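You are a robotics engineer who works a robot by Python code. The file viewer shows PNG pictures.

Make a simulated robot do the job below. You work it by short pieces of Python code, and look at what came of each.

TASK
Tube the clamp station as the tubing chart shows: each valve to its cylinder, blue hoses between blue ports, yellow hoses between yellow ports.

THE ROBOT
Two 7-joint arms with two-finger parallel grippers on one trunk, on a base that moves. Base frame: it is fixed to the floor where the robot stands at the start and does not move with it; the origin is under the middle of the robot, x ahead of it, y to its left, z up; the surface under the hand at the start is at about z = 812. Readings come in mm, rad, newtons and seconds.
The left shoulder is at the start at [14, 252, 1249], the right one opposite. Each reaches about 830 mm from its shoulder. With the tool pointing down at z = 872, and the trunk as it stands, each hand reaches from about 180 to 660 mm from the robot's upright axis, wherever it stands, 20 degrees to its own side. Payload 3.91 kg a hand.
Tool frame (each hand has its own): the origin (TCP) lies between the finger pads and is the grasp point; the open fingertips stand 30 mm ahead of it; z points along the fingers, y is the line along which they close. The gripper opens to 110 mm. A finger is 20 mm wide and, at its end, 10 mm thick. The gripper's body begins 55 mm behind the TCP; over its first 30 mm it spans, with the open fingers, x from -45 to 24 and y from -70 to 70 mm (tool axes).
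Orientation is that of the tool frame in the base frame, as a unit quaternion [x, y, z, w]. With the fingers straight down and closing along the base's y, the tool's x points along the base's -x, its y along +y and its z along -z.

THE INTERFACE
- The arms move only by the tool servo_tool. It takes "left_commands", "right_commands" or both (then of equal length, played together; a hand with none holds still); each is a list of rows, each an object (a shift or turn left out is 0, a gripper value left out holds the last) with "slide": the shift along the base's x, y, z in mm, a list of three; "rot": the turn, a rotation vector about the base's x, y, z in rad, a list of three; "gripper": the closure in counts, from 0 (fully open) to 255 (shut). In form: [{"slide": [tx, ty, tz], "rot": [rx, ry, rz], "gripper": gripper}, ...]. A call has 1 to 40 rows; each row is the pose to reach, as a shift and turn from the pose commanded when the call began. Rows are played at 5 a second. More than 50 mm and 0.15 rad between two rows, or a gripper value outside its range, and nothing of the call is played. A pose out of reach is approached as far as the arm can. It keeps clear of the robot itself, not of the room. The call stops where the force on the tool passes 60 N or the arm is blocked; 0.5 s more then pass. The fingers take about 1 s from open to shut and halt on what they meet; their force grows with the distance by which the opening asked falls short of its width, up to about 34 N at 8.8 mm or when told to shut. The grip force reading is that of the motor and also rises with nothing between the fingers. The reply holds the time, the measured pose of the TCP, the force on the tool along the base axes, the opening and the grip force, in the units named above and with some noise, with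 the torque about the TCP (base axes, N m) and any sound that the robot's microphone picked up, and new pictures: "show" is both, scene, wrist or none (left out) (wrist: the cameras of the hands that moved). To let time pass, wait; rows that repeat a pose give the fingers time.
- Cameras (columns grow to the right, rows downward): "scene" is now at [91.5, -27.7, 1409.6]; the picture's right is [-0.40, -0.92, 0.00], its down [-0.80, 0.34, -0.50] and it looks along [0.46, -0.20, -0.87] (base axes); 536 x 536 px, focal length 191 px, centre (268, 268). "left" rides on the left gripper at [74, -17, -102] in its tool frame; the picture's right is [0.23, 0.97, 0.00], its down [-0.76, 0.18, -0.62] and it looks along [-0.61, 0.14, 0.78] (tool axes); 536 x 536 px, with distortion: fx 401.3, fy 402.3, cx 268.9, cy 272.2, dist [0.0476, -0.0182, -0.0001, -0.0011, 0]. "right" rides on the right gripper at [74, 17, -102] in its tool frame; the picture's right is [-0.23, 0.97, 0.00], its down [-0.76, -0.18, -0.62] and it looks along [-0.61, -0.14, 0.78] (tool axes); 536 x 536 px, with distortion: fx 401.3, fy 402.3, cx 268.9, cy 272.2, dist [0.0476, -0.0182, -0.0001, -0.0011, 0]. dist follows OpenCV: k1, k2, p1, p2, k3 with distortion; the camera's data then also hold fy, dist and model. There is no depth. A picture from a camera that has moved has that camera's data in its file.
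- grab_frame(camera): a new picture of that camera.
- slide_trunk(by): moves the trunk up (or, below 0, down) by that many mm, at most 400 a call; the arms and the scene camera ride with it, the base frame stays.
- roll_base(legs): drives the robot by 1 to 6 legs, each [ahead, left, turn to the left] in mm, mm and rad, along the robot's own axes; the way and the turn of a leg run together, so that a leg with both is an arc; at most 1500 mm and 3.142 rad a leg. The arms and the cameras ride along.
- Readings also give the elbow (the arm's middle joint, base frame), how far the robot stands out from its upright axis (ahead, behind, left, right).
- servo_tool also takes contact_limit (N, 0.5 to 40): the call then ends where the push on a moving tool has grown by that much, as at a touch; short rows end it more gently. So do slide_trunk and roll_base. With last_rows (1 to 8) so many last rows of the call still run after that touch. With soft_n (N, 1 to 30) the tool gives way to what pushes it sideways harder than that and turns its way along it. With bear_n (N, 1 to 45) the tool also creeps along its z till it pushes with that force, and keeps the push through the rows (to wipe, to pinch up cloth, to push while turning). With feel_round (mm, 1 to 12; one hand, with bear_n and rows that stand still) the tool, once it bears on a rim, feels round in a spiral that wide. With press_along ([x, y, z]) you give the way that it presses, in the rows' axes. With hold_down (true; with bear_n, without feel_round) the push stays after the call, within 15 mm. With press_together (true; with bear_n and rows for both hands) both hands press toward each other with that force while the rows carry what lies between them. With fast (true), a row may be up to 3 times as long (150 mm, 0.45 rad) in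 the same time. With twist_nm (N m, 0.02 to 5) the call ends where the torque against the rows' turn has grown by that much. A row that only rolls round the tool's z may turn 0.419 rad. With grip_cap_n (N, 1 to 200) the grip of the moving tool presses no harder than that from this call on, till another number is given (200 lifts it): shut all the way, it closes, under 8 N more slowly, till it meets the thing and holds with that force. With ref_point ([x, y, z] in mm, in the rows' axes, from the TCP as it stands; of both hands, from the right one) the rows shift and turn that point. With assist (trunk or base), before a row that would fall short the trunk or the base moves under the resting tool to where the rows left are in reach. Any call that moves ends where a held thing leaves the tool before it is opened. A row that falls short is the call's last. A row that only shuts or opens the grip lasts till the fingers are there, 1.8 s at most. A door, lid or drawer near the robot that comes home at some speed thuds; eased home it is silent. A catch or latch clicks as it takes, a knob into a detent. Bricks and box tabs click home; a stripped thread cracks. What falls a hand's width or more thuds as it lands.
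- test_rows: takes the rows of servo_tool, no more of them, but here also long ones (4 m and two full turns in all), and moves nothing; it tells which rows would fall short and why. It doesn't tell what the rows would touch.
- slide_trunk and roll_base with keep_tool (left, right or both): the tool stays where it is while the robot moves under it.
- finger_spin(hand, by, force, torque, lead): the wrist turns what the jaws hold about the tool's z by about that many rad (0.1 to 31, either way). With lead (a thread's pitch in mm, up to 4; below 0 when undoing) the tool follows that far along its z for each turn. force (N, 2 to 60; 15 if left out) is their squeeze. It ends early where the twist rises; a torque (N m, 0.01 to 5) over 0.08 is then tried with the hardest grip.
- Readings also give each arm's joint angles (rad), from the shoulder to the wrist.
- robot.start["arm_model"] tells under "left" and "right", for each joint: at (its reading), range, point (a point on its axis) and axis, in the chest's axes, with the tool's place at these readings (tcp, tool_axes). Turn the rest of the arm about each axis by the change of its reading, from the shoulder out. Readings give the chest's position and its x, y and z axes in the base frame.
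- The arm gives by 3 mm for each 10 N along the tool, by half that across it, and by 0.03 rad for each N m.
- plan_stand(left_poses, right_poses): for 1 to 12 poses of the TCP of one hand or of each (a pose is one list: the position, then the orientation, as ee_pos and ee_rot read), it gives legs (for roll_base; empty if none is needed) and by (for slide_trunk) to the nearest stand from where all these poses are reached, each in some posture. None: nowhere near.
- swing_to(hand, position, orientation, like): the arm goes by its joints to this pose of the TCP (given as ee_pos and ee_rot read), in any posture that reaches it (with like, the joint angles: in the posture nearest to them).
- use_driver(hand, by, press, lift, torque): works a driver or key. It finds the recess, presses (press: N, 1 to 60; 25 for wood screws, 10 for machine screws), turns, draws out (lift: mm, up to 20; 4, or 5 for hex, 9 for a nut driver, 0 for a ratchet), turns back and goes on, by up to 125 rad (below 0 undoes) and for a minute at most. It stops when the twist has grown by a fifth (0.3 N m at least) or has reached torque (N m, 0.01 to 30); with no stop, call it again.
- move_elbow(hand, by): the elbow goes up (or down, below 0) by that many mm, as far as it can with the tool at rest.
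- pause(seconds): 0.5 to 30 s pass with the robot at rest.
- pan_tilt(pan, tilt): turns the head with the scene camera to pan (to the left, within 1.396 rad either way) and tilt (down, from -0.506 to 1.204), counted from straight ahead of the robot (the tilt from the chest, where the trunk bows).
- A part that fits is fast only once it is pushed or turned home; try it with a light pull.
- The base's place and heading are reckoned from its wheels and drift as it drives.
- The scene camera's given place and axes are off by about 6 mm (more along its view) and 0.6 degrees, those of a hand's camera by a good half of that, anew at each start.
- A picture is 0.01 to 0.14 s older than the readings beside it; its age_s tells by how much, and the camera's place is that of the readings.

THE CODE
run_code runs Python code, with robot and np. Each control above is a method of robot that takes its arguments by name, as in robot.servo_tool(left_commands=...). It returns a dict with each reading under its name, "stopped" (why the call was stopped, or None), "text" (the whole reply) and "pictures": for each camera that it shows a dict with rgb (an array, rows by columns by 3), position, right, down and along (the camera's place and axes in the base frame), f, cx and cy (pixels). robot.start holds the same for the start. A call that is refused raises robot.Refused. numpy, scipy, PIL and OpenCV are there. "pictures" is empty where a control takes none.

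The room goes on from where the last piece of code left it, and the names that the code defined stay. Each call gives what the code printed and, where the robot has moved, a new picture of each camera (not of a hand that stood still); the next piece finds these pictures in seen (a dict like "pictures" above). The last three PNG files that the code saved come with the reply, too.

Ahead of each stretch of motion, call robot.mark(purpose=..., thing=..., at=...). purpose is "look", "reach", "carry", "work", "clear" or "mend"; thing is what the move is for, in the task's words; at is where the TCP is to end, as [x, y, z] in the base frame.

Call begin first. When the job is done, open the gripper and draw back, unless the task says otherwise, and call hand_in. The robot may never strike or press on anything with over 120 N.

Request:
begin()

```text
The code runs in /workdir/runs/start0.
t: 0.0
left_ee_pos: [575.8, 164.5, 1041.5]
left_ee_rot: [0.0, 1.0, 0.001, 0.0]
left_force: [0.7, 0.1, -0.2]
left_moment: [0.0, 0.02, 0.0]
left_grip_width: 110.0
left_finger_force: 0.1
left_joint angles: [1.285, 0.197, -0.665, 1.162, 0.756, -2.007, 0.557]
left_elbow: [319.6, 298.5, 1121.5]
right_ee_pos: [340.5, -132.0, 1094.5]
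right_ee_rot: [-0.001, 1.0, 0.0, 0.0]
right_force: [-0.4, 0.0, -0.3]
right_moment: [0.01, 0.01, -0.01]
right_grip_width: 110.0
right_finger_force: 0.0
right_joint angles: [1.539, 0.628, -1.215, 2.18, -1.581, 1.857, -1.621]
right_elbow: [297.8, -425.3, 1196.6]
trunk travel left (down, up): [-502.0, 13.0]
robot x, y, heading: [-0.8, -0.1, 0.001]
stands out: [627.0, 280.0, 377.0, 497.0]
chest position: [-5.4, -0.6, 1252.6]
chest axes: [[0.984, 0.0, -0.178], [0.0, 1.0, 0.0], [0.178, 0.0, 0.984]]
head pan, tilt: [-0.408, 1.049]
at 0 s; pictures: scene, right, left
```

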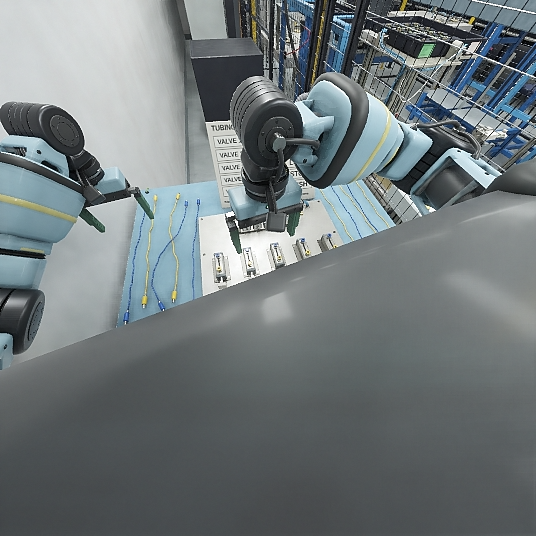

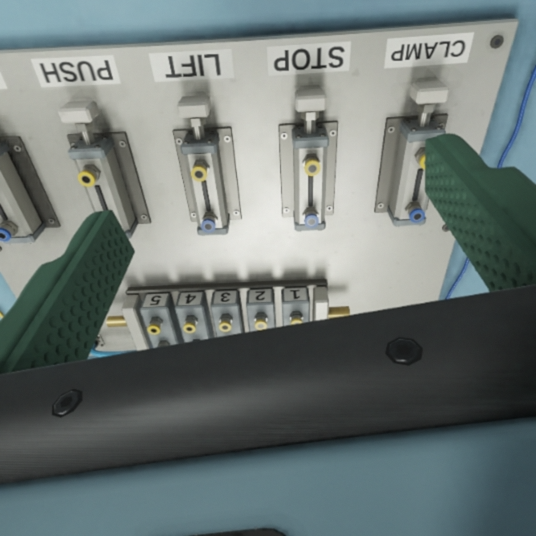

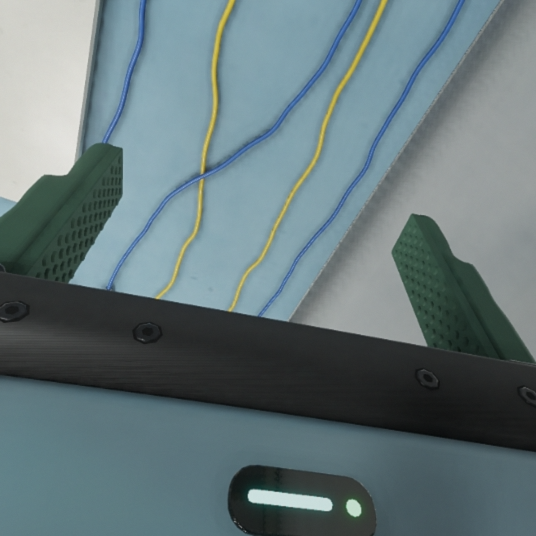

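```python
import numpy as np, cv2, json
from PIL import Image
S=robot.start
print(S.keys())
for k,v in S.items():
    if k not in('pictures','text'): print(k,v)
for k,p in S['pictures'].items():
    print(k,{a:b for a,b in p.items() if a!='rgb'})
def save(p,name,box=None,s=2):
    im=p['rgb'] if isinstance(p,dict) else p
    if box: im=im[box[1]:box[3],box[0]:box[2]]
    im=cv2.resize(np.ascontiguousarray(im),None,fx=s,fy=s,interpolation=cv2.INTER_CUBIC)
    Image.fromarray(im).save(name)
save(S['pictures']['scene'],'a.png',(100,90,420,340),4)
save(S['pictures']['right'],'b.png',None,2)
```

```text
dict_keys(['stopped', 'text', 't', 'left_ee_pos', 'left_ee_rot', 'left_force', 'left_moment', 'left_grip_width', 'left_finger_force', 'left_joint angles', 'left_elbow', 'right_ee_pos', 'right_ee_rot', 'right_force', 'right_moment', 'right_grip_width', 'right_finger_force', 'right_joint angles', 'right_elbow', 'trunk travel left (down, up)', 'robot x, y, heading', 'stands out', 'chest position', 'chest axes', 'head pan, tilt', 'pictures', 'arm_model'])
stopped None
t 0.0
left_ee_pos [575.8, 164.5, 1041.5]
left_ee_rot [0.0, 1.0, 0.001, 0.0]
left_force [0.7, 0.1, -0.2]
left_moment [0.0, 0.02, 0.0]
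left_grip_width 110.0
left_finger_force 0.1
left_joint angles [1.285, 0.197, -0.665, 1.162, 0.756, -2.007, 0.557]
left_elbow [319.6, 298.5, 1121.5]
right_ee_pos [340.5, -132.0, 1094.5]
right_ee_rot [-0.001, 1.0, 0.0, 0.0]
right_force [-0.4, 0.0, -0.3]
right_moment [0.01, 0.01, -0.01]
right_grip_width 110.0
right_finger_force 0.0
right_joint angles [1.539, 0.628, -1.215, 2.18, -1.581, 1.857, -1.621]
right_elbow [297.8, -425.3, 1196.6]
trunk travel left (down, up) [-502.0, 13.0]
robot x, y, heading [-0.8, -0.1, 0.001]
stands out [627.0, 280.0, 377.0, 497.0]
chest position [-5.4, -0.6, 1252.6]
chest axes [[0.984, 0.0, -0.178], [0.0, 1.0, 0.0], [0.178, 0.0, 0.984]]
head pan, tilt [-0.408, 1.049]
arm_model {'left': {'at': [1.28526, 0.19775, -0.66567, 1.16291, 0.75538, -2.00626, 0.55589], 'range': [[-1.15192, 2.96706], [-0.40143, 2.56563], [-2.56563, 2.56563], [0.03491, 2.51327], [-2.86234, 2.86234], [-2.00713, 2.00713], [-3.00197, 3.00197]], 'point': [[20.0, 182.0, 0.0], [20.0, 252.0, 0.0], [113.9, 271.6, -27.6], [343.2, 299.2, -70.3], [432.3, 264.8, -32.2], [575.1, 165.0, 83.1], [584.8, 165.0, 28.9]], 'axis': [[0.0, -1.0, 0.0], [0.2816, 0.0, 0.9595], [-0.9408, -0.1965, 0.2761], [-0.0257, -0.7711, -0.6362], [-0.6834, 0.478, -0.5518], [-0.5189, -0.8497, -0.0934], [-0.1773, 0.0, 0.9842]], 'slides': [False, False, False, False, False, False, False], 'tcp': [608.8, 165.0, -103.9], 'tool_axes': [[-0.9842, -0.0006, -0.1773], [-0.0006, 1.0, -0.0001], [0.1773, 0.0, -0.9842]]}, 'right': {'at': [1.53886, 0.62884, -1.21545, 2.18061, -1.58179, 1.85633, -1.62141], 'range': [[-1.15192, 2.96706], [-0.40143, 2.56563], [-2.56563, 2.56563], [0.03491, 2.51327], [-2.86234, 2.86234], [-2.00713, 2.00713], [-3.00197, 3.00197]], 'point': [[20.0, -182.0, 0.0], [20.0, -252.0, 0.0], [100.7, -310.7, -2.6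], [305.9, -425.0, 1.3], [335.2, -332.2, 34.4], [334.8, -132.0, 94.0], [344.6, -132.1, 39.9]], 'axis': [[0.0, -1.0, 0.0], [-0.032, 0.0, -0.9995], [0.8083, -0.5882, -0.0259], [-0.1745, -0.2813, 0.9436], [-0.002, 0.9584, 0.2854], [-0.9827, 0.051, -0.1782], [0.1784, -0.0006, -0.984]], 'slides': [False, False, False, False, False, False, False], 'tcp': [368.7, -132.1, -93.0], 'tool_axes': [[-0.984, 0.0005, -0.1784], [0.0005, 1.0, -0.0005], [0.1784, -0.0006, -0.984]]}}
scene {'position': array([  91.5,  -27.7, 1409.6]), 'right': array([-0.3978, -0.9175,  0.    ]), 'down': array([-0.7951,  0.3448, -0.4989]), 'along': array([ 0.4577, -0.1985, -0.8667]), 'f': 190.9, 'cx': 268.0, 'cy': 268.0, 'age_s': 0.041}
right {'position': array([ 268.1, -113.6, 1196.4]), 'right': array([ 0.2283,  0.9735, -0.0011]), 'down': array([ 0.7607, -0.1778,  0.6244]), 'along': array([ 0.6076, -0.1434, -0.7812]), 'f': 401.3, 'cx': 268.9, 'cy': 272.2, 'fy': 402.3, 'dist': array([ 0.0476, -0.0182, -0.0001, -0.0011,  0.    ]), 'model': 'radial', 'age_s': 0.04}
left {'position': array([ 500.6,  147. , 1143.8]), 'right': array([-2.257e-01,  9.742e-01,  3.000e-04]), 'down': array([0.7613, 0.1762, 0.624 ]), 'along': array([ 0.6078,  0.141 , -0.7815]), 'f': 401.3, 'cx': 268.9, 'cy': 272.2, 'fy': 402.3, 'dist': array([ 0.0476, -0.0182, -0.0001, -0.0011,  0.    ]), 'model': 'radial', 'age_s': 0.03}
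at 0 s; pictures: a.png, b.png
```

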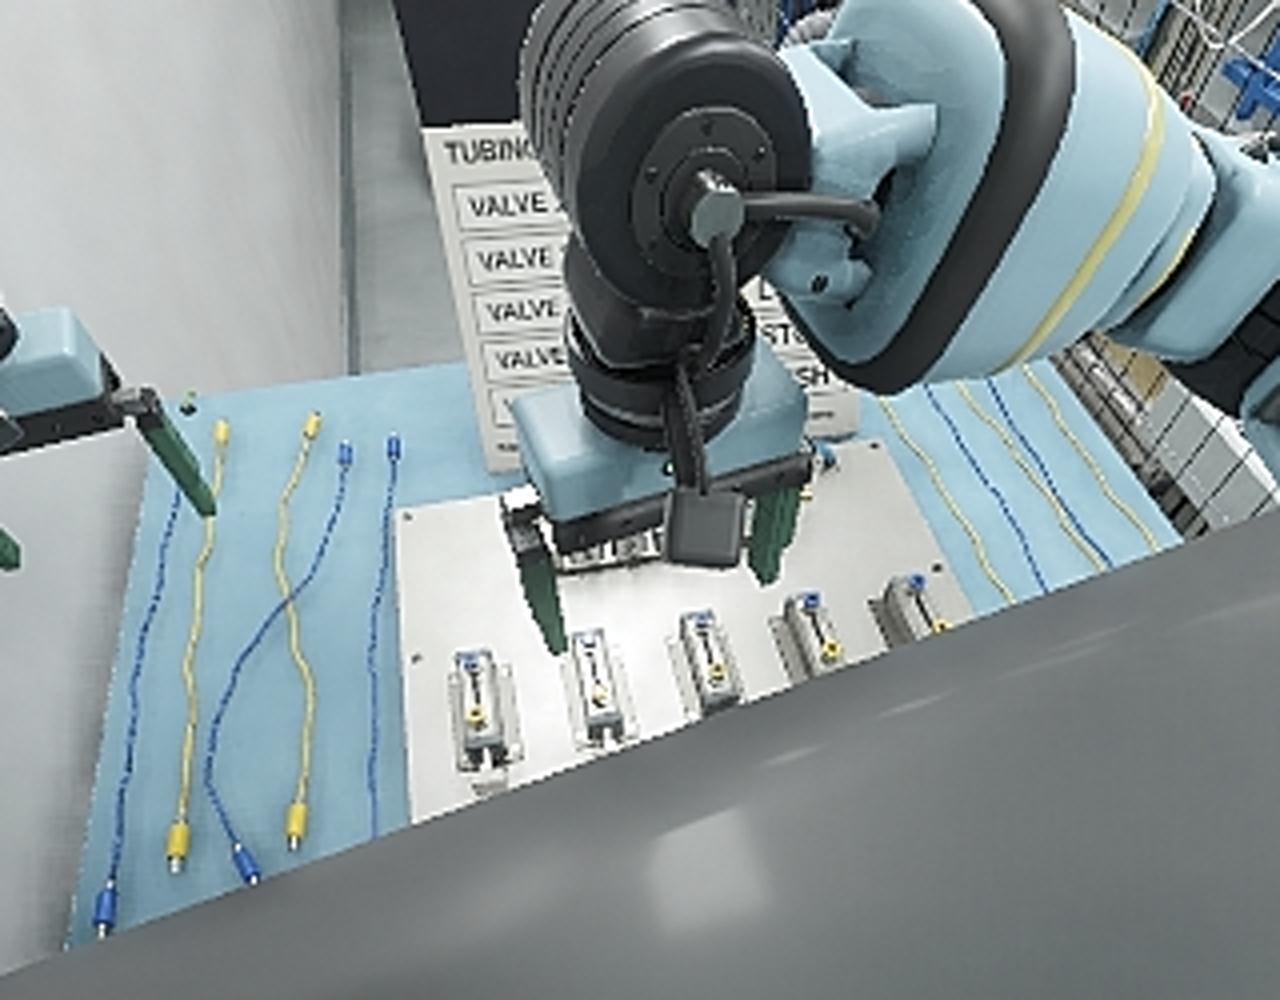

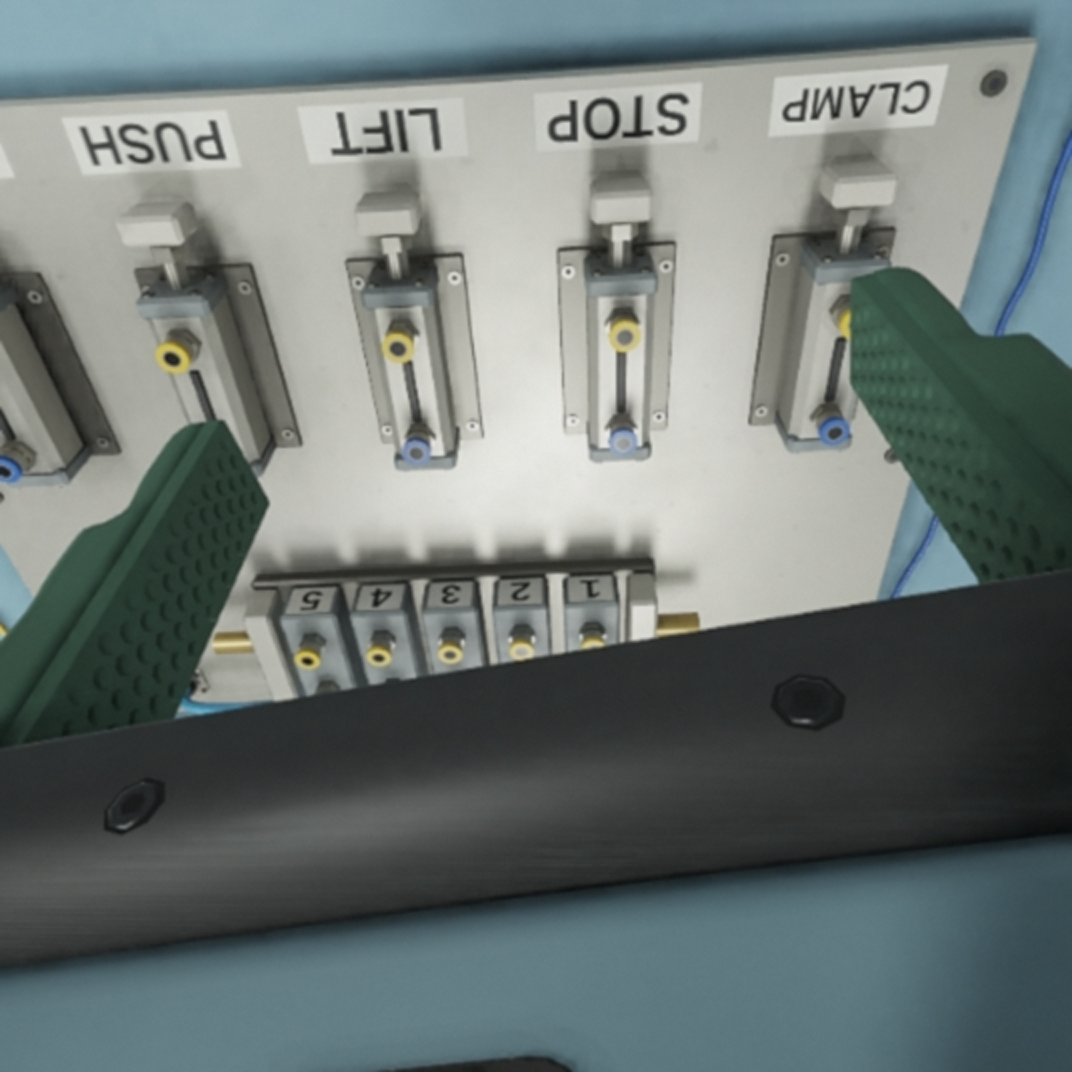

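```python
from scipy.spatial.transform import Rotation as Rot
np.set_printoptions(precision=1,suppress=True,linewidth=150)
def KD(p):
    K=np.array([[p['f'],0,p['cx']],[0,p.get('fy',p['f']),p['cy']],[0,0,1.]])
    return K,np.array(p.get('dist',np.zeros(5)),float)
def CR(p):
    M=np.stack([p['right'],p['down'],p['along']],1).astype(float)
    u,s,vt=np.linalg.svd(M); return u@vt
def ray(p,uv):
    K,D=KD(p)
    n=cv2.undistortPoints(np.array([[uv]],float),K,D)[0,0]
    d=CR(p)@np.array([n[0],n[1],1]); return np.array(p['position'],float),d/np.linalg.norm(d)
def onz(p,uv,z):
    o,d=ray(p,uv); return o+d*(z-o[2])/d[2]
def proj(p,X):
    K,D=KD(p); X=np.atleast_2d(np.array(X,float))
    c=(X-p['position'])@CR(p)
    r=cv2.projectPoints(c,np.zeros(3),np.zeros(3),K,D)[0][:,0]
    return r[0] if len(r)==1 else r
def tri(obs):
    A=np.zeros((3,3));b=np.zeros(3);rs=[ray(p,uv) for p,uv in obs]
    for o,d in rs:
        M=np.eye(3)-np.outer(d,d);A+=M;b+=M@o
    X=np.linalg.solve(A,b)
    return X,[round(float(np.linalg.norm(np.cross(X-o,d))),2) for o,d in rs]
sc0=S['pictures']['scene'];r0=S['pictures']['right'];l0=S['pictures']['left']
A=lambda x,y:(100+(x+.5)/4-.5,90+(y+.5)/4-.5)
for n,uv in dict(b1n=(105,905),y1n=(178,842),b2n=(245,863),y2n=(296,822),y1f=(221,433),y2f=(312,425),b2f=(346,455),b3f=(394,448),
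   plateFL=(396,508),plateFR=(878,438),tabFL=(150,400),tabNL=(68,945),tabR=(1175,535),tabR2=(1050,365),chartBL=(490,470),chartBR=(858,432)).items():
    print(n,onz(sc0,A(*uv),815))
B=lambda x,y:((x+.5)/2-.5,(y+.5)/2-.5)
for n,a,b in [('stopY',(598,693),(624,336)),('stopB',(590,640),(623,441)),('liftY',(716,672),(398,347)),('liftB',(703,620),(416,452)),('pushY',(830,650),(173,357)),('clampB',(474,661),(834,431)),('5B',(912,582),(6,470))]:
    print(n,tri([(sc0,A(*a)),(r0,B(*b))]))
for z in (850,870,890):
  print(z,[onz(r0,B(*uv),z) for uv in [(308,659),(379,656),(450,653),(521,651)]])
print(onz(r0,B(1035,40),820),onz(r0,B(5,100),820))
print(onz(l0,(290,320),812),onz(l0,(500,0),812))
```

```text
b1n [423.9 314.7 815. ]
y1n [455.6 256.8 815. ]
b2n [415.4 209.  815. ]
y2n [434.9 165.1 815. ]
y1f [949.  162.4 815. ]
y2f [921.3  64.9 815. ]
b2f [856.3  39.  815. ]
b3f [846.1 -12.7 815. ]
plateFL [754.2   6.5 815. ]
plateFR [ 644. -520.  815.]
tabFL [1041.   231.9  815. ]
tabNL [402.3 342.4 815. ]
tabR [ 394.6 -726.6  815. ]
tabR2 [ 672.6 -779.8  815. ]
chartBL [ 769.5 -101.6  815. ]
chartBR [ 661.7 -504.3  815. ]
stopY (array([ 438.1, -108.8,  834.2]), [3.49, 3.49])
stopB (array([ 491. , -119.9,  840.1]), [2.22, 2.22])
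liftY (array([ 409.2, -209.3,  852.2]), [3.42, 3.42])
liftB (array([ 461.7, -219.4,  856.6]), [2.11, 2.11])
pushY (array([ 384.4, -303.8,  866.1]), [2.51, 2.51])
clampB (array([507.3, -16.3, 844.4]), [2.23, 2.23])
5B (array([ 413.9, -400.1,  878.4]), [2.28, 2.28])
850 [array([ 593. , -336.7,  850. ]), array([ 600.6, -293.2,  850. ]), array([ 608.2, -249.8,  850. ]), array([ 616.5, -206.7,  850. ])]
870 [array([ 574.2, -323.9,  870. ]), array([ 581.4, -282.9,  870. ]), array([ 588.5, -241.9,  870. ]), array([ 596.4, -201.3,  870. ])]
890 [array([ 555.5, -311. ,  890. ]), array([ 562.2, -272.5,  890. ]), array([ 568.9, -234.1,  890. ]), array([ 576.3, -195.9,  890. ])]
[358.5  65.7 820. ] [ 285.  -341.9  820. ]
[822.6 247.  812. ] [494.5 306.3 812. ]
at 0 s; pictures: none, as the robot has not moved
```

```python
import time
from scipy.spatial.transform import Slerp
last=dict(S)
def upd(r):
    global last
    for k,v in r.items():
        if k not in('pictures','text'): last[k]=v
    return r
def pose(h,r=None):
    r=r or last
    return np.array(r[h+'_ee_pos'],float),Rot.from_quat(r[h+'_ee_rot'])
def mkrows(h,wps,dmax=42,amax=0.13,g=None,start=None,n=None,ease=True):
    """wps: list of (pos,Rot); smooth path through them"""
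    p0,R0=start or pose(h)
    P=[p0]+[np.array(w[0],float) for w in wps]; Rs=[R0]+[w[1] for w in wps]
    c=[0]
    for i in range(1,len(P)):
        c.append(c[-1]+max(np.linalg.norm(P[i]-P[i-1])/dmax,(Rs[i]*Rs[i-1].inv()).magnitude()/amax,1e-3))
    c=np.array(c)
    N=n or max(1,int(np.ceil(c[-1]+(1.0 if ease and c[-1]>1.5 else 0))))
    w=np.ones(N)
    if ease and N>2: w[0]=.5;w[-1]=.5
    s=np.cumsum(w)/w.sum()*c[-1]; s[-1]=c[-1]
    sl=Slerp(c,Rot.concatenate(Rs)); P=np.array(P)
    rows=[]
    for t in s:
        p=np.array([np.interp(t,c,P[:,k]) for k in range(3)])
        row={'slide':(p-p0).tolist(),'rot':(sl(min(t,c[-1]))*R0.inv()).as_rotvec().tolist()}
        if g is not None: row['gripper']=int(g)
        rows.append(row)
    return rows
def brief(h,r=None):
    r=r or last
    print(h,'t',r['t'],'pos',r[h+'_ee_pos'],'F',r[h+'_force'],'M',r[h+'_moment'],'w',r[h+'_grip_width'],'gf',r[h+'_finger_force'],'q',r[h+'_joint angles'],'stop',r.get('stopped'))
def go(h,wps,g=None,show='none',dmax=42,amax=0.13,**kw):
    rows=mkrows(h,wps,dmax,amax,g)
    r=upd(robot.servo_tool(**{h+'_commands':rows},show=show,**kw)); brief(h,r); return r
DOWN=Rot.from_quat([0,1,0,0])
def Rz(a): return Rot.from_rotvec([0,0,a])
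def Ry(a): return Rot.from_rotvec([0,a,0])
R1=Rz(-0.17)*Ry(0.25)*DOWN
print(R1.as_matrix().round(2).tolist())
tgt=[470,-340,1075]
rows=mkrows('right',[(tgt,R1)])
print(robot.test_rows(right_commands=rows)['text'])
robot.mark(purpose='look',thing='tubing chart and ports',at=tgt)
r=go('right',[(tgt,R1)],show='both')
r1=r['pictures']['right'];sc1=r['pictures']['scene']
print(r['text'])
save(r1,'a.png');save(sc1,'b.png',(100,90,420,340),4)
```

```text
[[-0.95, 0.17, -0.24], [0.16, 0.99, 0.04], [0.25, 0.0, -0.97]]
every row is in reach
right t 1.9 pos [470.2, -340.0, 1075.8] F [0.0, 0.5, -0.1] M [0.0, -0.03, -0.02] w 110.0 gf 0.0 q [1.648, 0.895, -1.391, 1.492, -1.461, 1.845, -2.349] stop None
t: 1.9
left_ee_pos: [574.4, 165.8, 1041.5]
left_ee_rot: [0.0, 1.0, 0.001, -0.001]
left_force: [-0.4, 0.3, -0.1]
left_moment: [0.03, 0.02, -0.01]
left_grip_width: 110.0
left_finger_force: 0.0
left_joint angles: [1.283, 0.197, -0.667, 1.159, 0.756, -2.004, 0.555]
left_elbow: [318.9, 298.3, 1125.4]
right_ee_pos: [470.2, -340.0, 1075.8]
right_ee_rot: [0.085, 0.989, 0.012, -0.125]
right_force: [0.0, 0.5, -0.1]
right_moment: [0.0, -0.03, -0.02]
right_grip_width: 110.0
right_finger_force: 0.0
right_joint angles: [1.648, 0.895, -1.391, 1.492, -1.461, 1.845, -2.349]
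right_elbow: [242.8, -492.8, 1232.3]
right joints allow a turn about the tool's z of: [5.411, -0.524]
trunk travel left (down, up): [-502.0, 13.0]
robot x, y, heading: [-0.8, -0.1, 0.001]
stands out: [627.0, 280.0, 377.0, 564.0]
chest position: [-5.9, -0.5, 1253.1]
chest axes: [[0.9845, 0.0, -0.1755], [0.0, 1.0, -0.0001], [0.1755, 0.0001, 0.9845]]
head pan, tilt: [-0.408, 1.049]
at 2 s; pictures: scene, right, a.png, b.png
```

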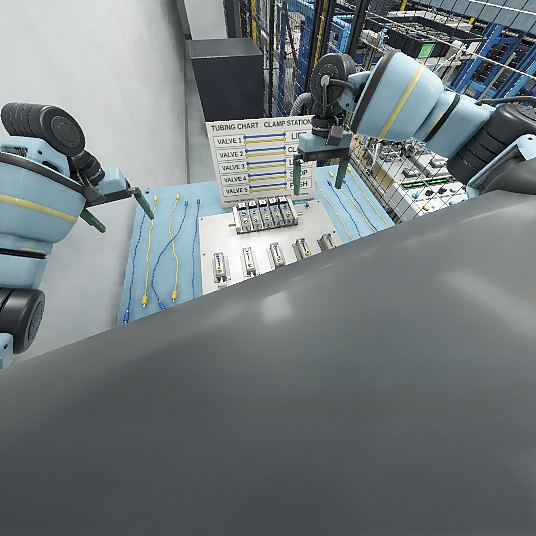

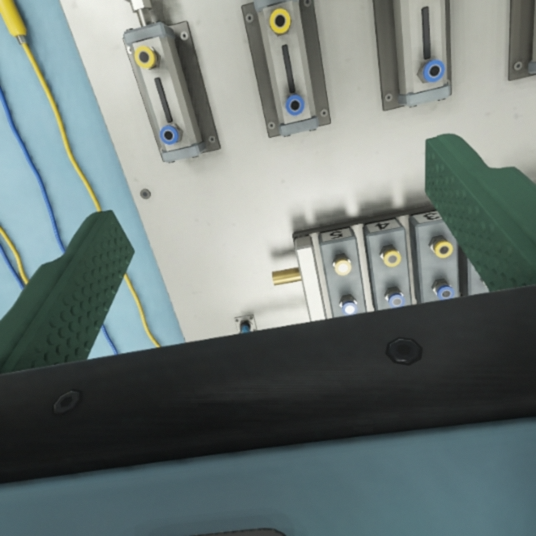

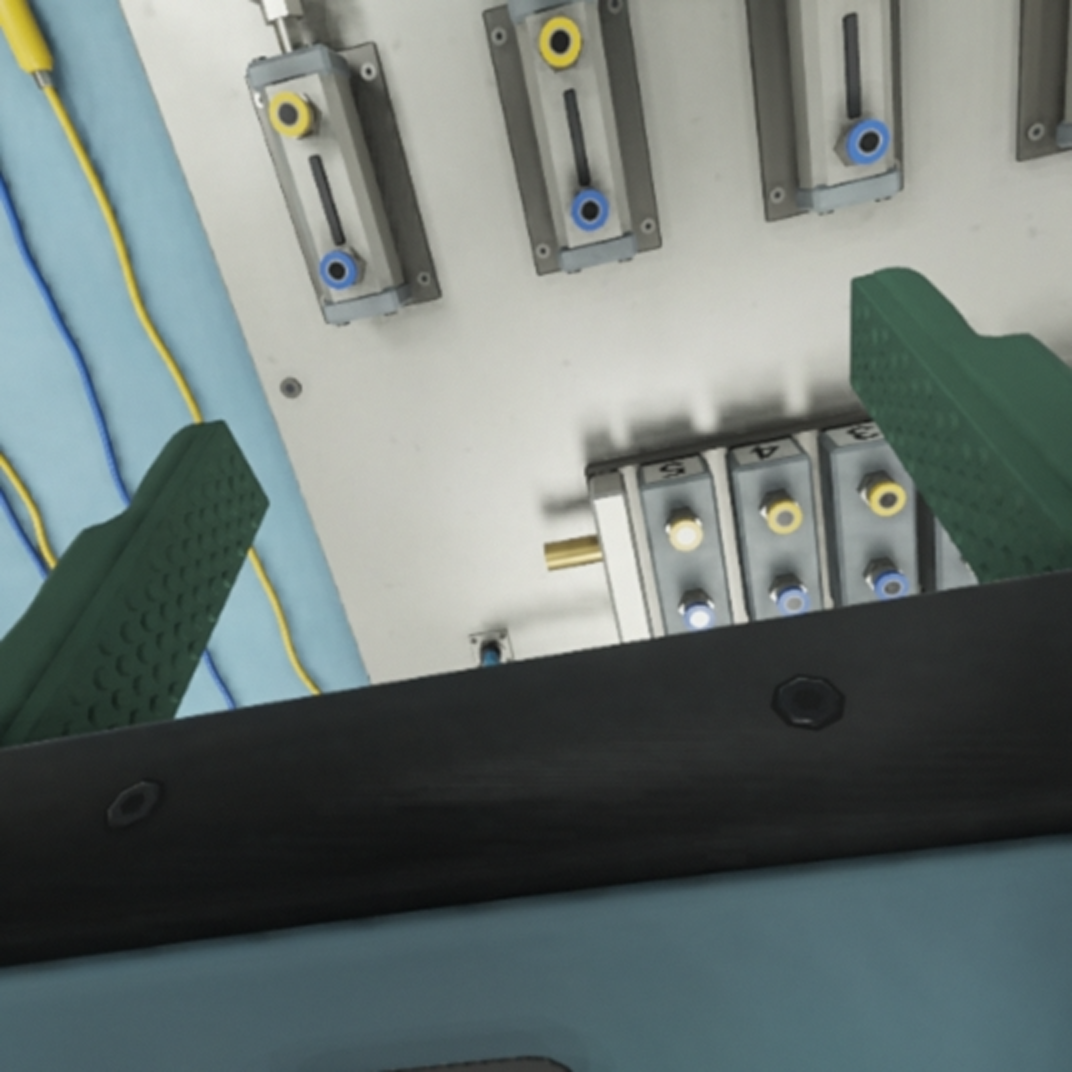

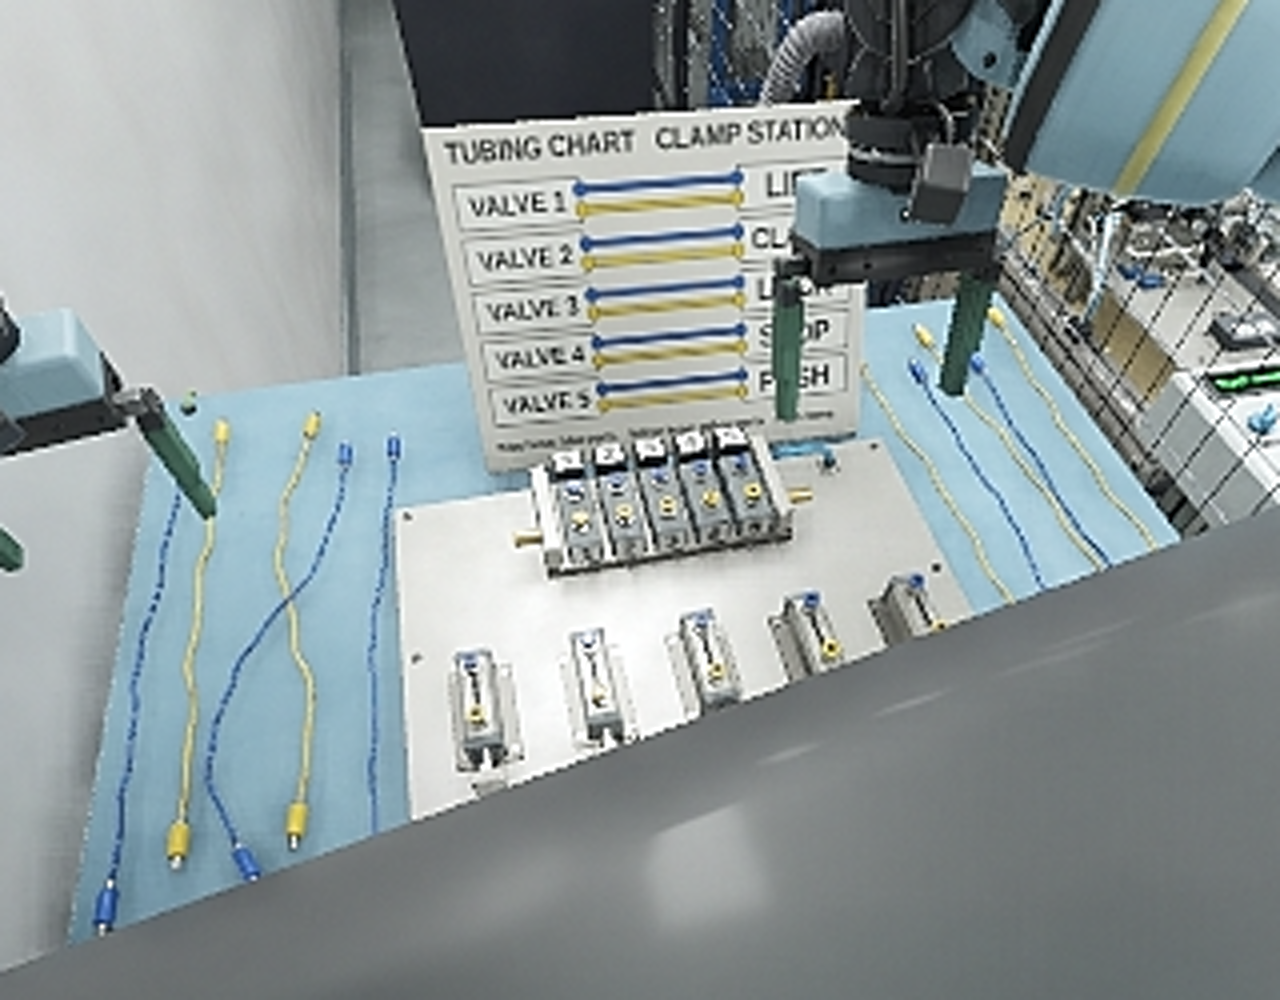

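```python
for n,a,b in [('pushY',(173,357),(560,41)),('liftB',(416,452),(869,142)),('5B',(6,470),(338,270)),('v5Y',(308,659),(685,535)),('v4Y',(379,656),(785,516)),('v3Y',(450,653),(886,497)),
   ('screwLiftFL',(388,430),(777,195)),('screwPush',(289,435),(648,226)),('screw5',(102,442),(424,278)),('screw5n',(34,296),(369,71))]:
    print(n,tri([(r0,B(*a)),(r1,B(*b))]))
print([onz(r1,B(*uv),821) for uv in [(0,0),(40,68),(47,88)]])
print([onz(r1,B(*uv),820) for uv in [(120,0),(372,682)]])
save(r1,'a.png',(0,0,200,200),5)
save(r1,'b.png',(280,180,500,330),5)
save(sc1,'c.png',(195,110,325,240),8)
```

```text
pushY (array([ 385.9, -308. ,  864.3]), [0.71, 0.71])
liftB (array([ 456.6, -219.1,  864.7]), [0.29, 0.29])
5B (array([ 422. , -415.8,  864.4]), [0.84, 0.84])
v5Y (array([ 576.5, -326. ,  867. ]), [0.53, 0.53])
v4Y (array([ 582.7, -283.9,  868.3]), [0.38, 0.38])
v3Y (array([ 589.8, -243. ,  867.9]), [0.64, 0.64])
screwLiftFL (array([ 465.6, -244.1,  819. ]), [0.75, 0.75])
screwPush (array([ 456.3, -297.1,  819.2]), [0.97, 0.97])
screw5 (array([ 438.4, -395.7,  819.7]), [0.57, 0.57])
screw5n (array([ 359.7, -381.7,  819.4]), [0.4, 0.4])
[array([ 283.7, -504.9,  821. ]), array([ 308.3, -504.7,  821. ]), array([ 315. , -506.5,  821. ])]
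[array([ 301.5, -461.3,  820. ]), array([ 619.9, -517.4,  820. ])]
at 2 s; pictures: a.png, b.png, c.png
```

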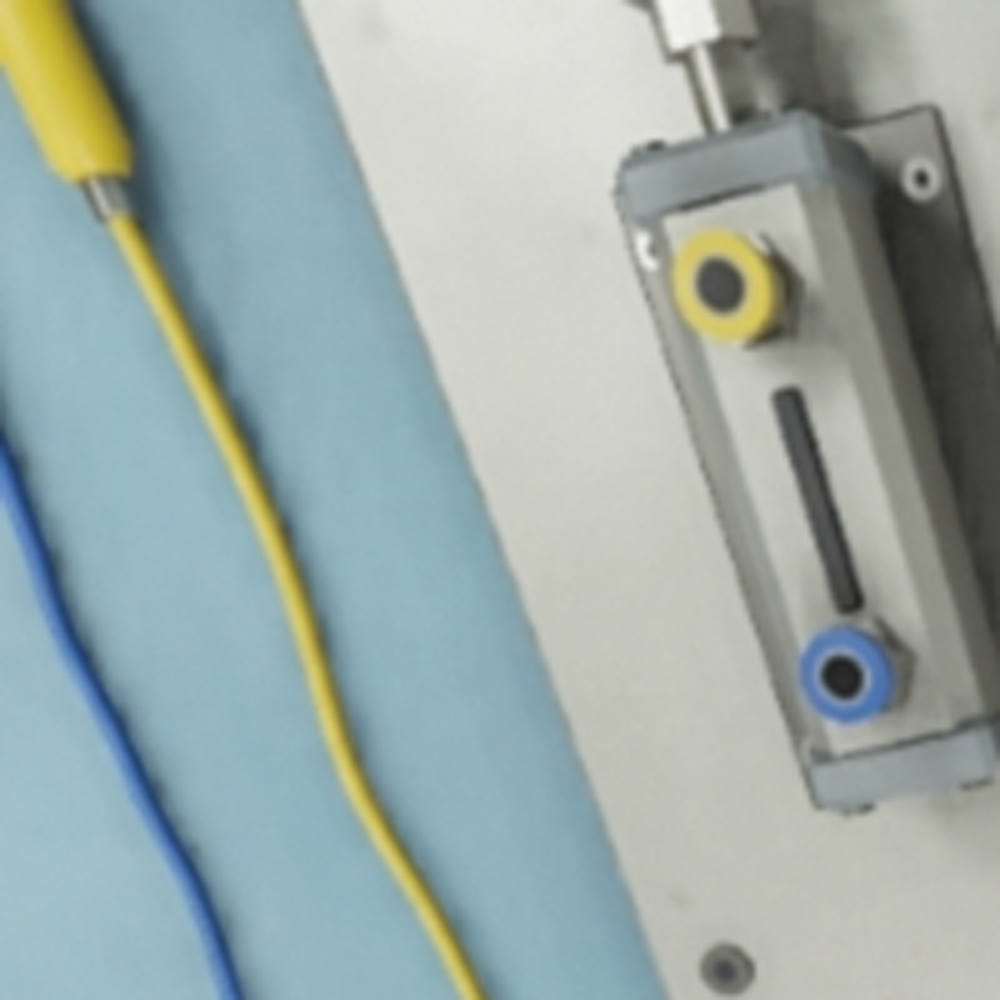

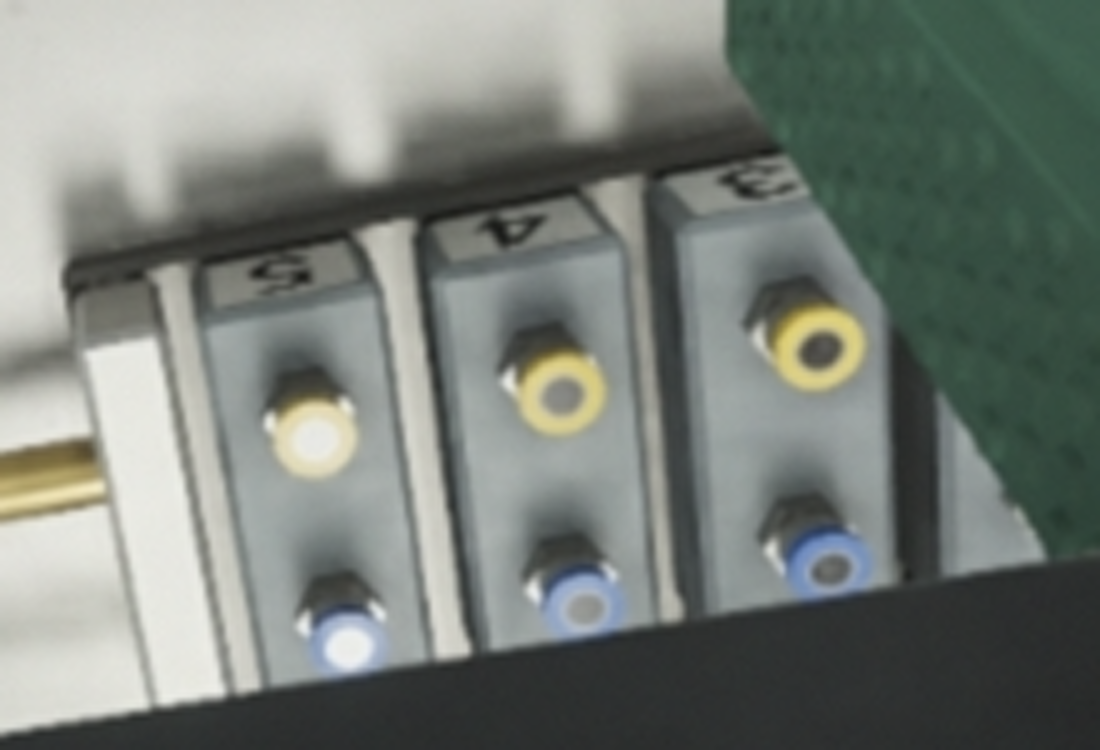

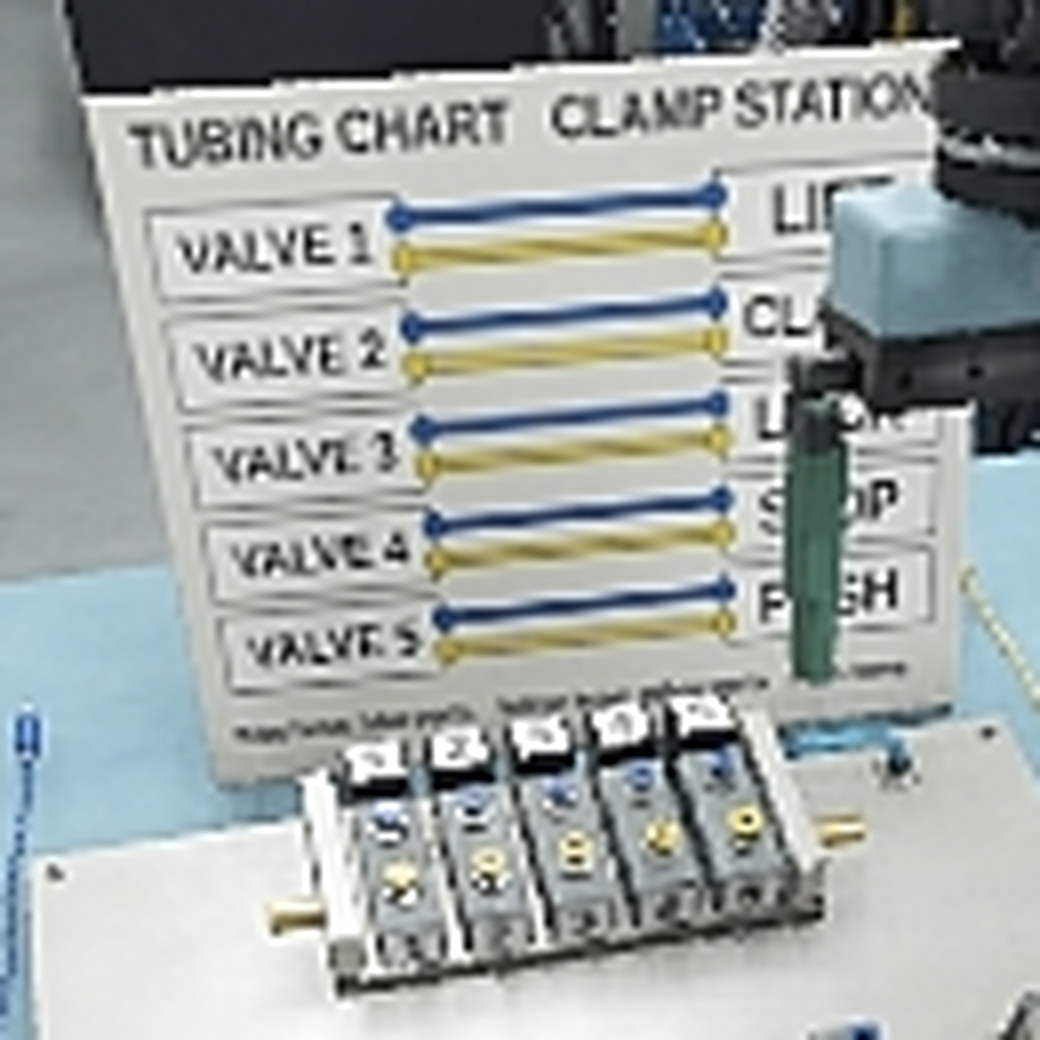

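```python
from scipy.optimize import least_squares
AM=S['arm_model']
def chest(r=None):
    r=r or last
    M=np.array(r['chest axes'],float).T; u,s,vt=np.linalg.svd(M)
    return np.array(r['chest position'],float),u@vt
def rotm(a,t):
    K=np.array([[0,-a[2],a[1]],[a[2],0,-a[0]],[-a[1],a[0],0]])
    return np.eye(3)+np.sin(t)*K+(1-np.cos(t))*K@K
for h in AM:
    AM[h]['ax']=[np.array(a)/np.linalg.norm(a) for a in AM[h]['axis']]
    AM[h]['pt']=np.array(AM[h]['point'],float)
    M=np.array(AM[h]['tool_axes'],float).T; u,s,vt=np.linalg.svd(M); AM[h]['R0']=u@vt
def fk(h,q,ch=None,full=False):
    m=AM[h]; cp,cR=ch or chest()
    R=cR.copy();t=cp.copy();pts=[];axs=[]
    for i in range(7):
        pts.append(R@m['pt'][i]+t);axs.append(R@m['ax'][i])
        Ri=rotm(m['ax'][i],q[i]-m['at'][i])
        t=t+R@(m['pt'][i]-Ri@m['pt'][i]);R=R@Ri
    p=R@np.array(m['tcp'])+t
    if full: return p,R@m['R0'],np.array(pts),np.array(axs)
    return p,R@m['R0']
def ik(h,p,R,q0,ch=None,it=60,marg=0.03):
    lo,hi=np.array(AM[h]['range']).T; lo=lo+marg;hi=hi-marg
    q=np.clip(np.array(q0,float),lo,hi); Rm=R.as_matrix()
    for k in range(it):
        pp,RR,pts,axs=fk(h,q,ch,True)
        e=np.r_[(p-pp)/300,Rot.from_matrix(Rm@RR.T).as_rotvec()]
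        if np.linalg.norm(e)<3e-4: break
        J=np.vstack([np.cross(axs,pp-pts).T/300,axs.T])
        act=np.ones(7,bool)
        for _ in range(3):
            Ja=J*act; dq=Ja.T@np.linalg.solve(Ja@Ja.T+2e-3*np.eye(6),e)
            bad=((q<=lo+1e-9)&(dq<0))|((q>=hi-1e-9)&(dq>0))
            if not bad.any(): break
            act&=~bad
        q=np.clip(q+dq*min(1,0.4/max(1e-9,abs(dq).max())),lo,hi)
    return q,np.linalg.norm(e[:3])*300,np.linalg.norm(e[3:])
for h in AM: print(fk(h,last[h+'_joint angles']))
TH=-0.1745
def st(u,v,z,o=np.array([-23.8,-134.9])):
    return np.array([o[0]+u*np.cos(TH)-v*np.sin(TH),o[1]+u*np.sin(TH)+v*np.cos(TH),z])
def Rpick(yaw,a):   # yaw: direction in which the stem points; a: tilt from vertical
    return Rz(yaw+np.pi)*Ry(a)*DOWN
def Rins(yaw,a):    # yaw: direction in which the tool points
    return Rz(yaw)*Ry(-a)*DOWN
def P7(p,R): return list(map(float,p))+R.as_quat().tolist()
for u in (700,760,820,880,940):
    R=Rpick(0,0.85); p=np.array([u,330,820])-25*R.as_matrix()[:,2]
    try: print(u,robot.plan_stand(left_poses=[P7(p,R)]))
    except Exception as e: print(e)
```

```text
(array([ 575. ,  164.3, 1041.6]), array([[-1., -0., -0.],
       [-0.,  1., -0.],
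       [ 0., -0., -1.]]))
(array([ 469.2, -340.3, 1075.5]), array([[-1. ,  0.2, -0.2],
       [ 0.2,  1. ,  0. ],
       [ 0.2,  0. , -1. ]]))
700 {'stopped': None, 'text': 'legs: []\nby: -100.0', 'legs': [], 'by': -100.0, 'pictures': {}}
760 {'stopped': None, 'text': 'legs: [[75.0, 0.0, 0.0]]\nby: -100.0', 'legs': [[75.0, 0.0, 0.0]], 'by': -100.0, 'pictures': {}}
820 {'stopped': None, 'text': 'legs: [[75.0, 0.0, 0.0]]\nby: -200.0', 'legs': [[75.0, 0.0, 0.0]], 'by': -200.0, 'pictures': {}}
880 {'stopped': None, 'text': 'legs: [[150.0, 0.0, 0.0]]\nby: -200.0', 'legs': [[150.0, 0.0, 0.0]], 'by': -200.0, 'pictures': {}}
940 {'stopped': None, 'text': 'legs: [[150.0, 0.0, 0.0], [0.0, 0.0, -0.262]]\nby: -200.0', 'legs': [[150.0, 0.0, 0.0], [0.0, 0.0, -0.262]], 'by': -200.0, 'pictures': {}}
at 2 s; pictures: scene
```

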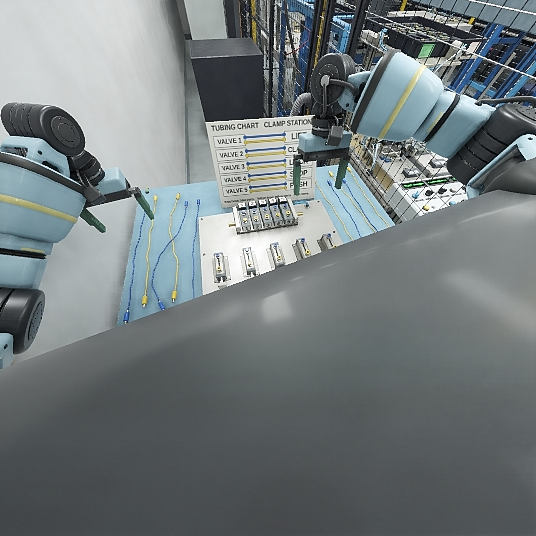

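```python
print([onz(r0,(x,0),812) for x in (0,268,535)])
R2=Rz(TH)*Ry(0.3)*DOWN
tgt=st(270,-300,1070)
print(tgt)
rows=mkrows('right',[(tgt,R2)])
print(robot.test_rows(right_commands=rows)['text'])
robot.mark(purpose='look',thing='bench edge, fifth cylinder label and near plugs',at=tgt.tolist())
r=go('right',[(tgt,R2)],show='both')
r2=r['pictures']['right'];sc2=r['pictures']['scene']
save(r2,'a.png');save(sc2,'b.png',(100,90,420,340),4)
```

```text
[array([ 254.9, -326.5,  812. ]), array([ 300.7, -122.2,  812. ]), array([349.9,  80.9, 812. ])]
[ 190.  -477.2 1070. ]
every row is in reach
right t 4.2 pos [188.3, -478.0, 1070.2] F [0.1, -0.1, 0.1] M [0.01, 0.0, -0.01] w 110.0 gf 0.1 q [1.562, 1.871, -1.398, 2.267, -1.379, 1.77, -2.557] stop None
at 4 s; pictures: scene, right, a.png, b.png
```

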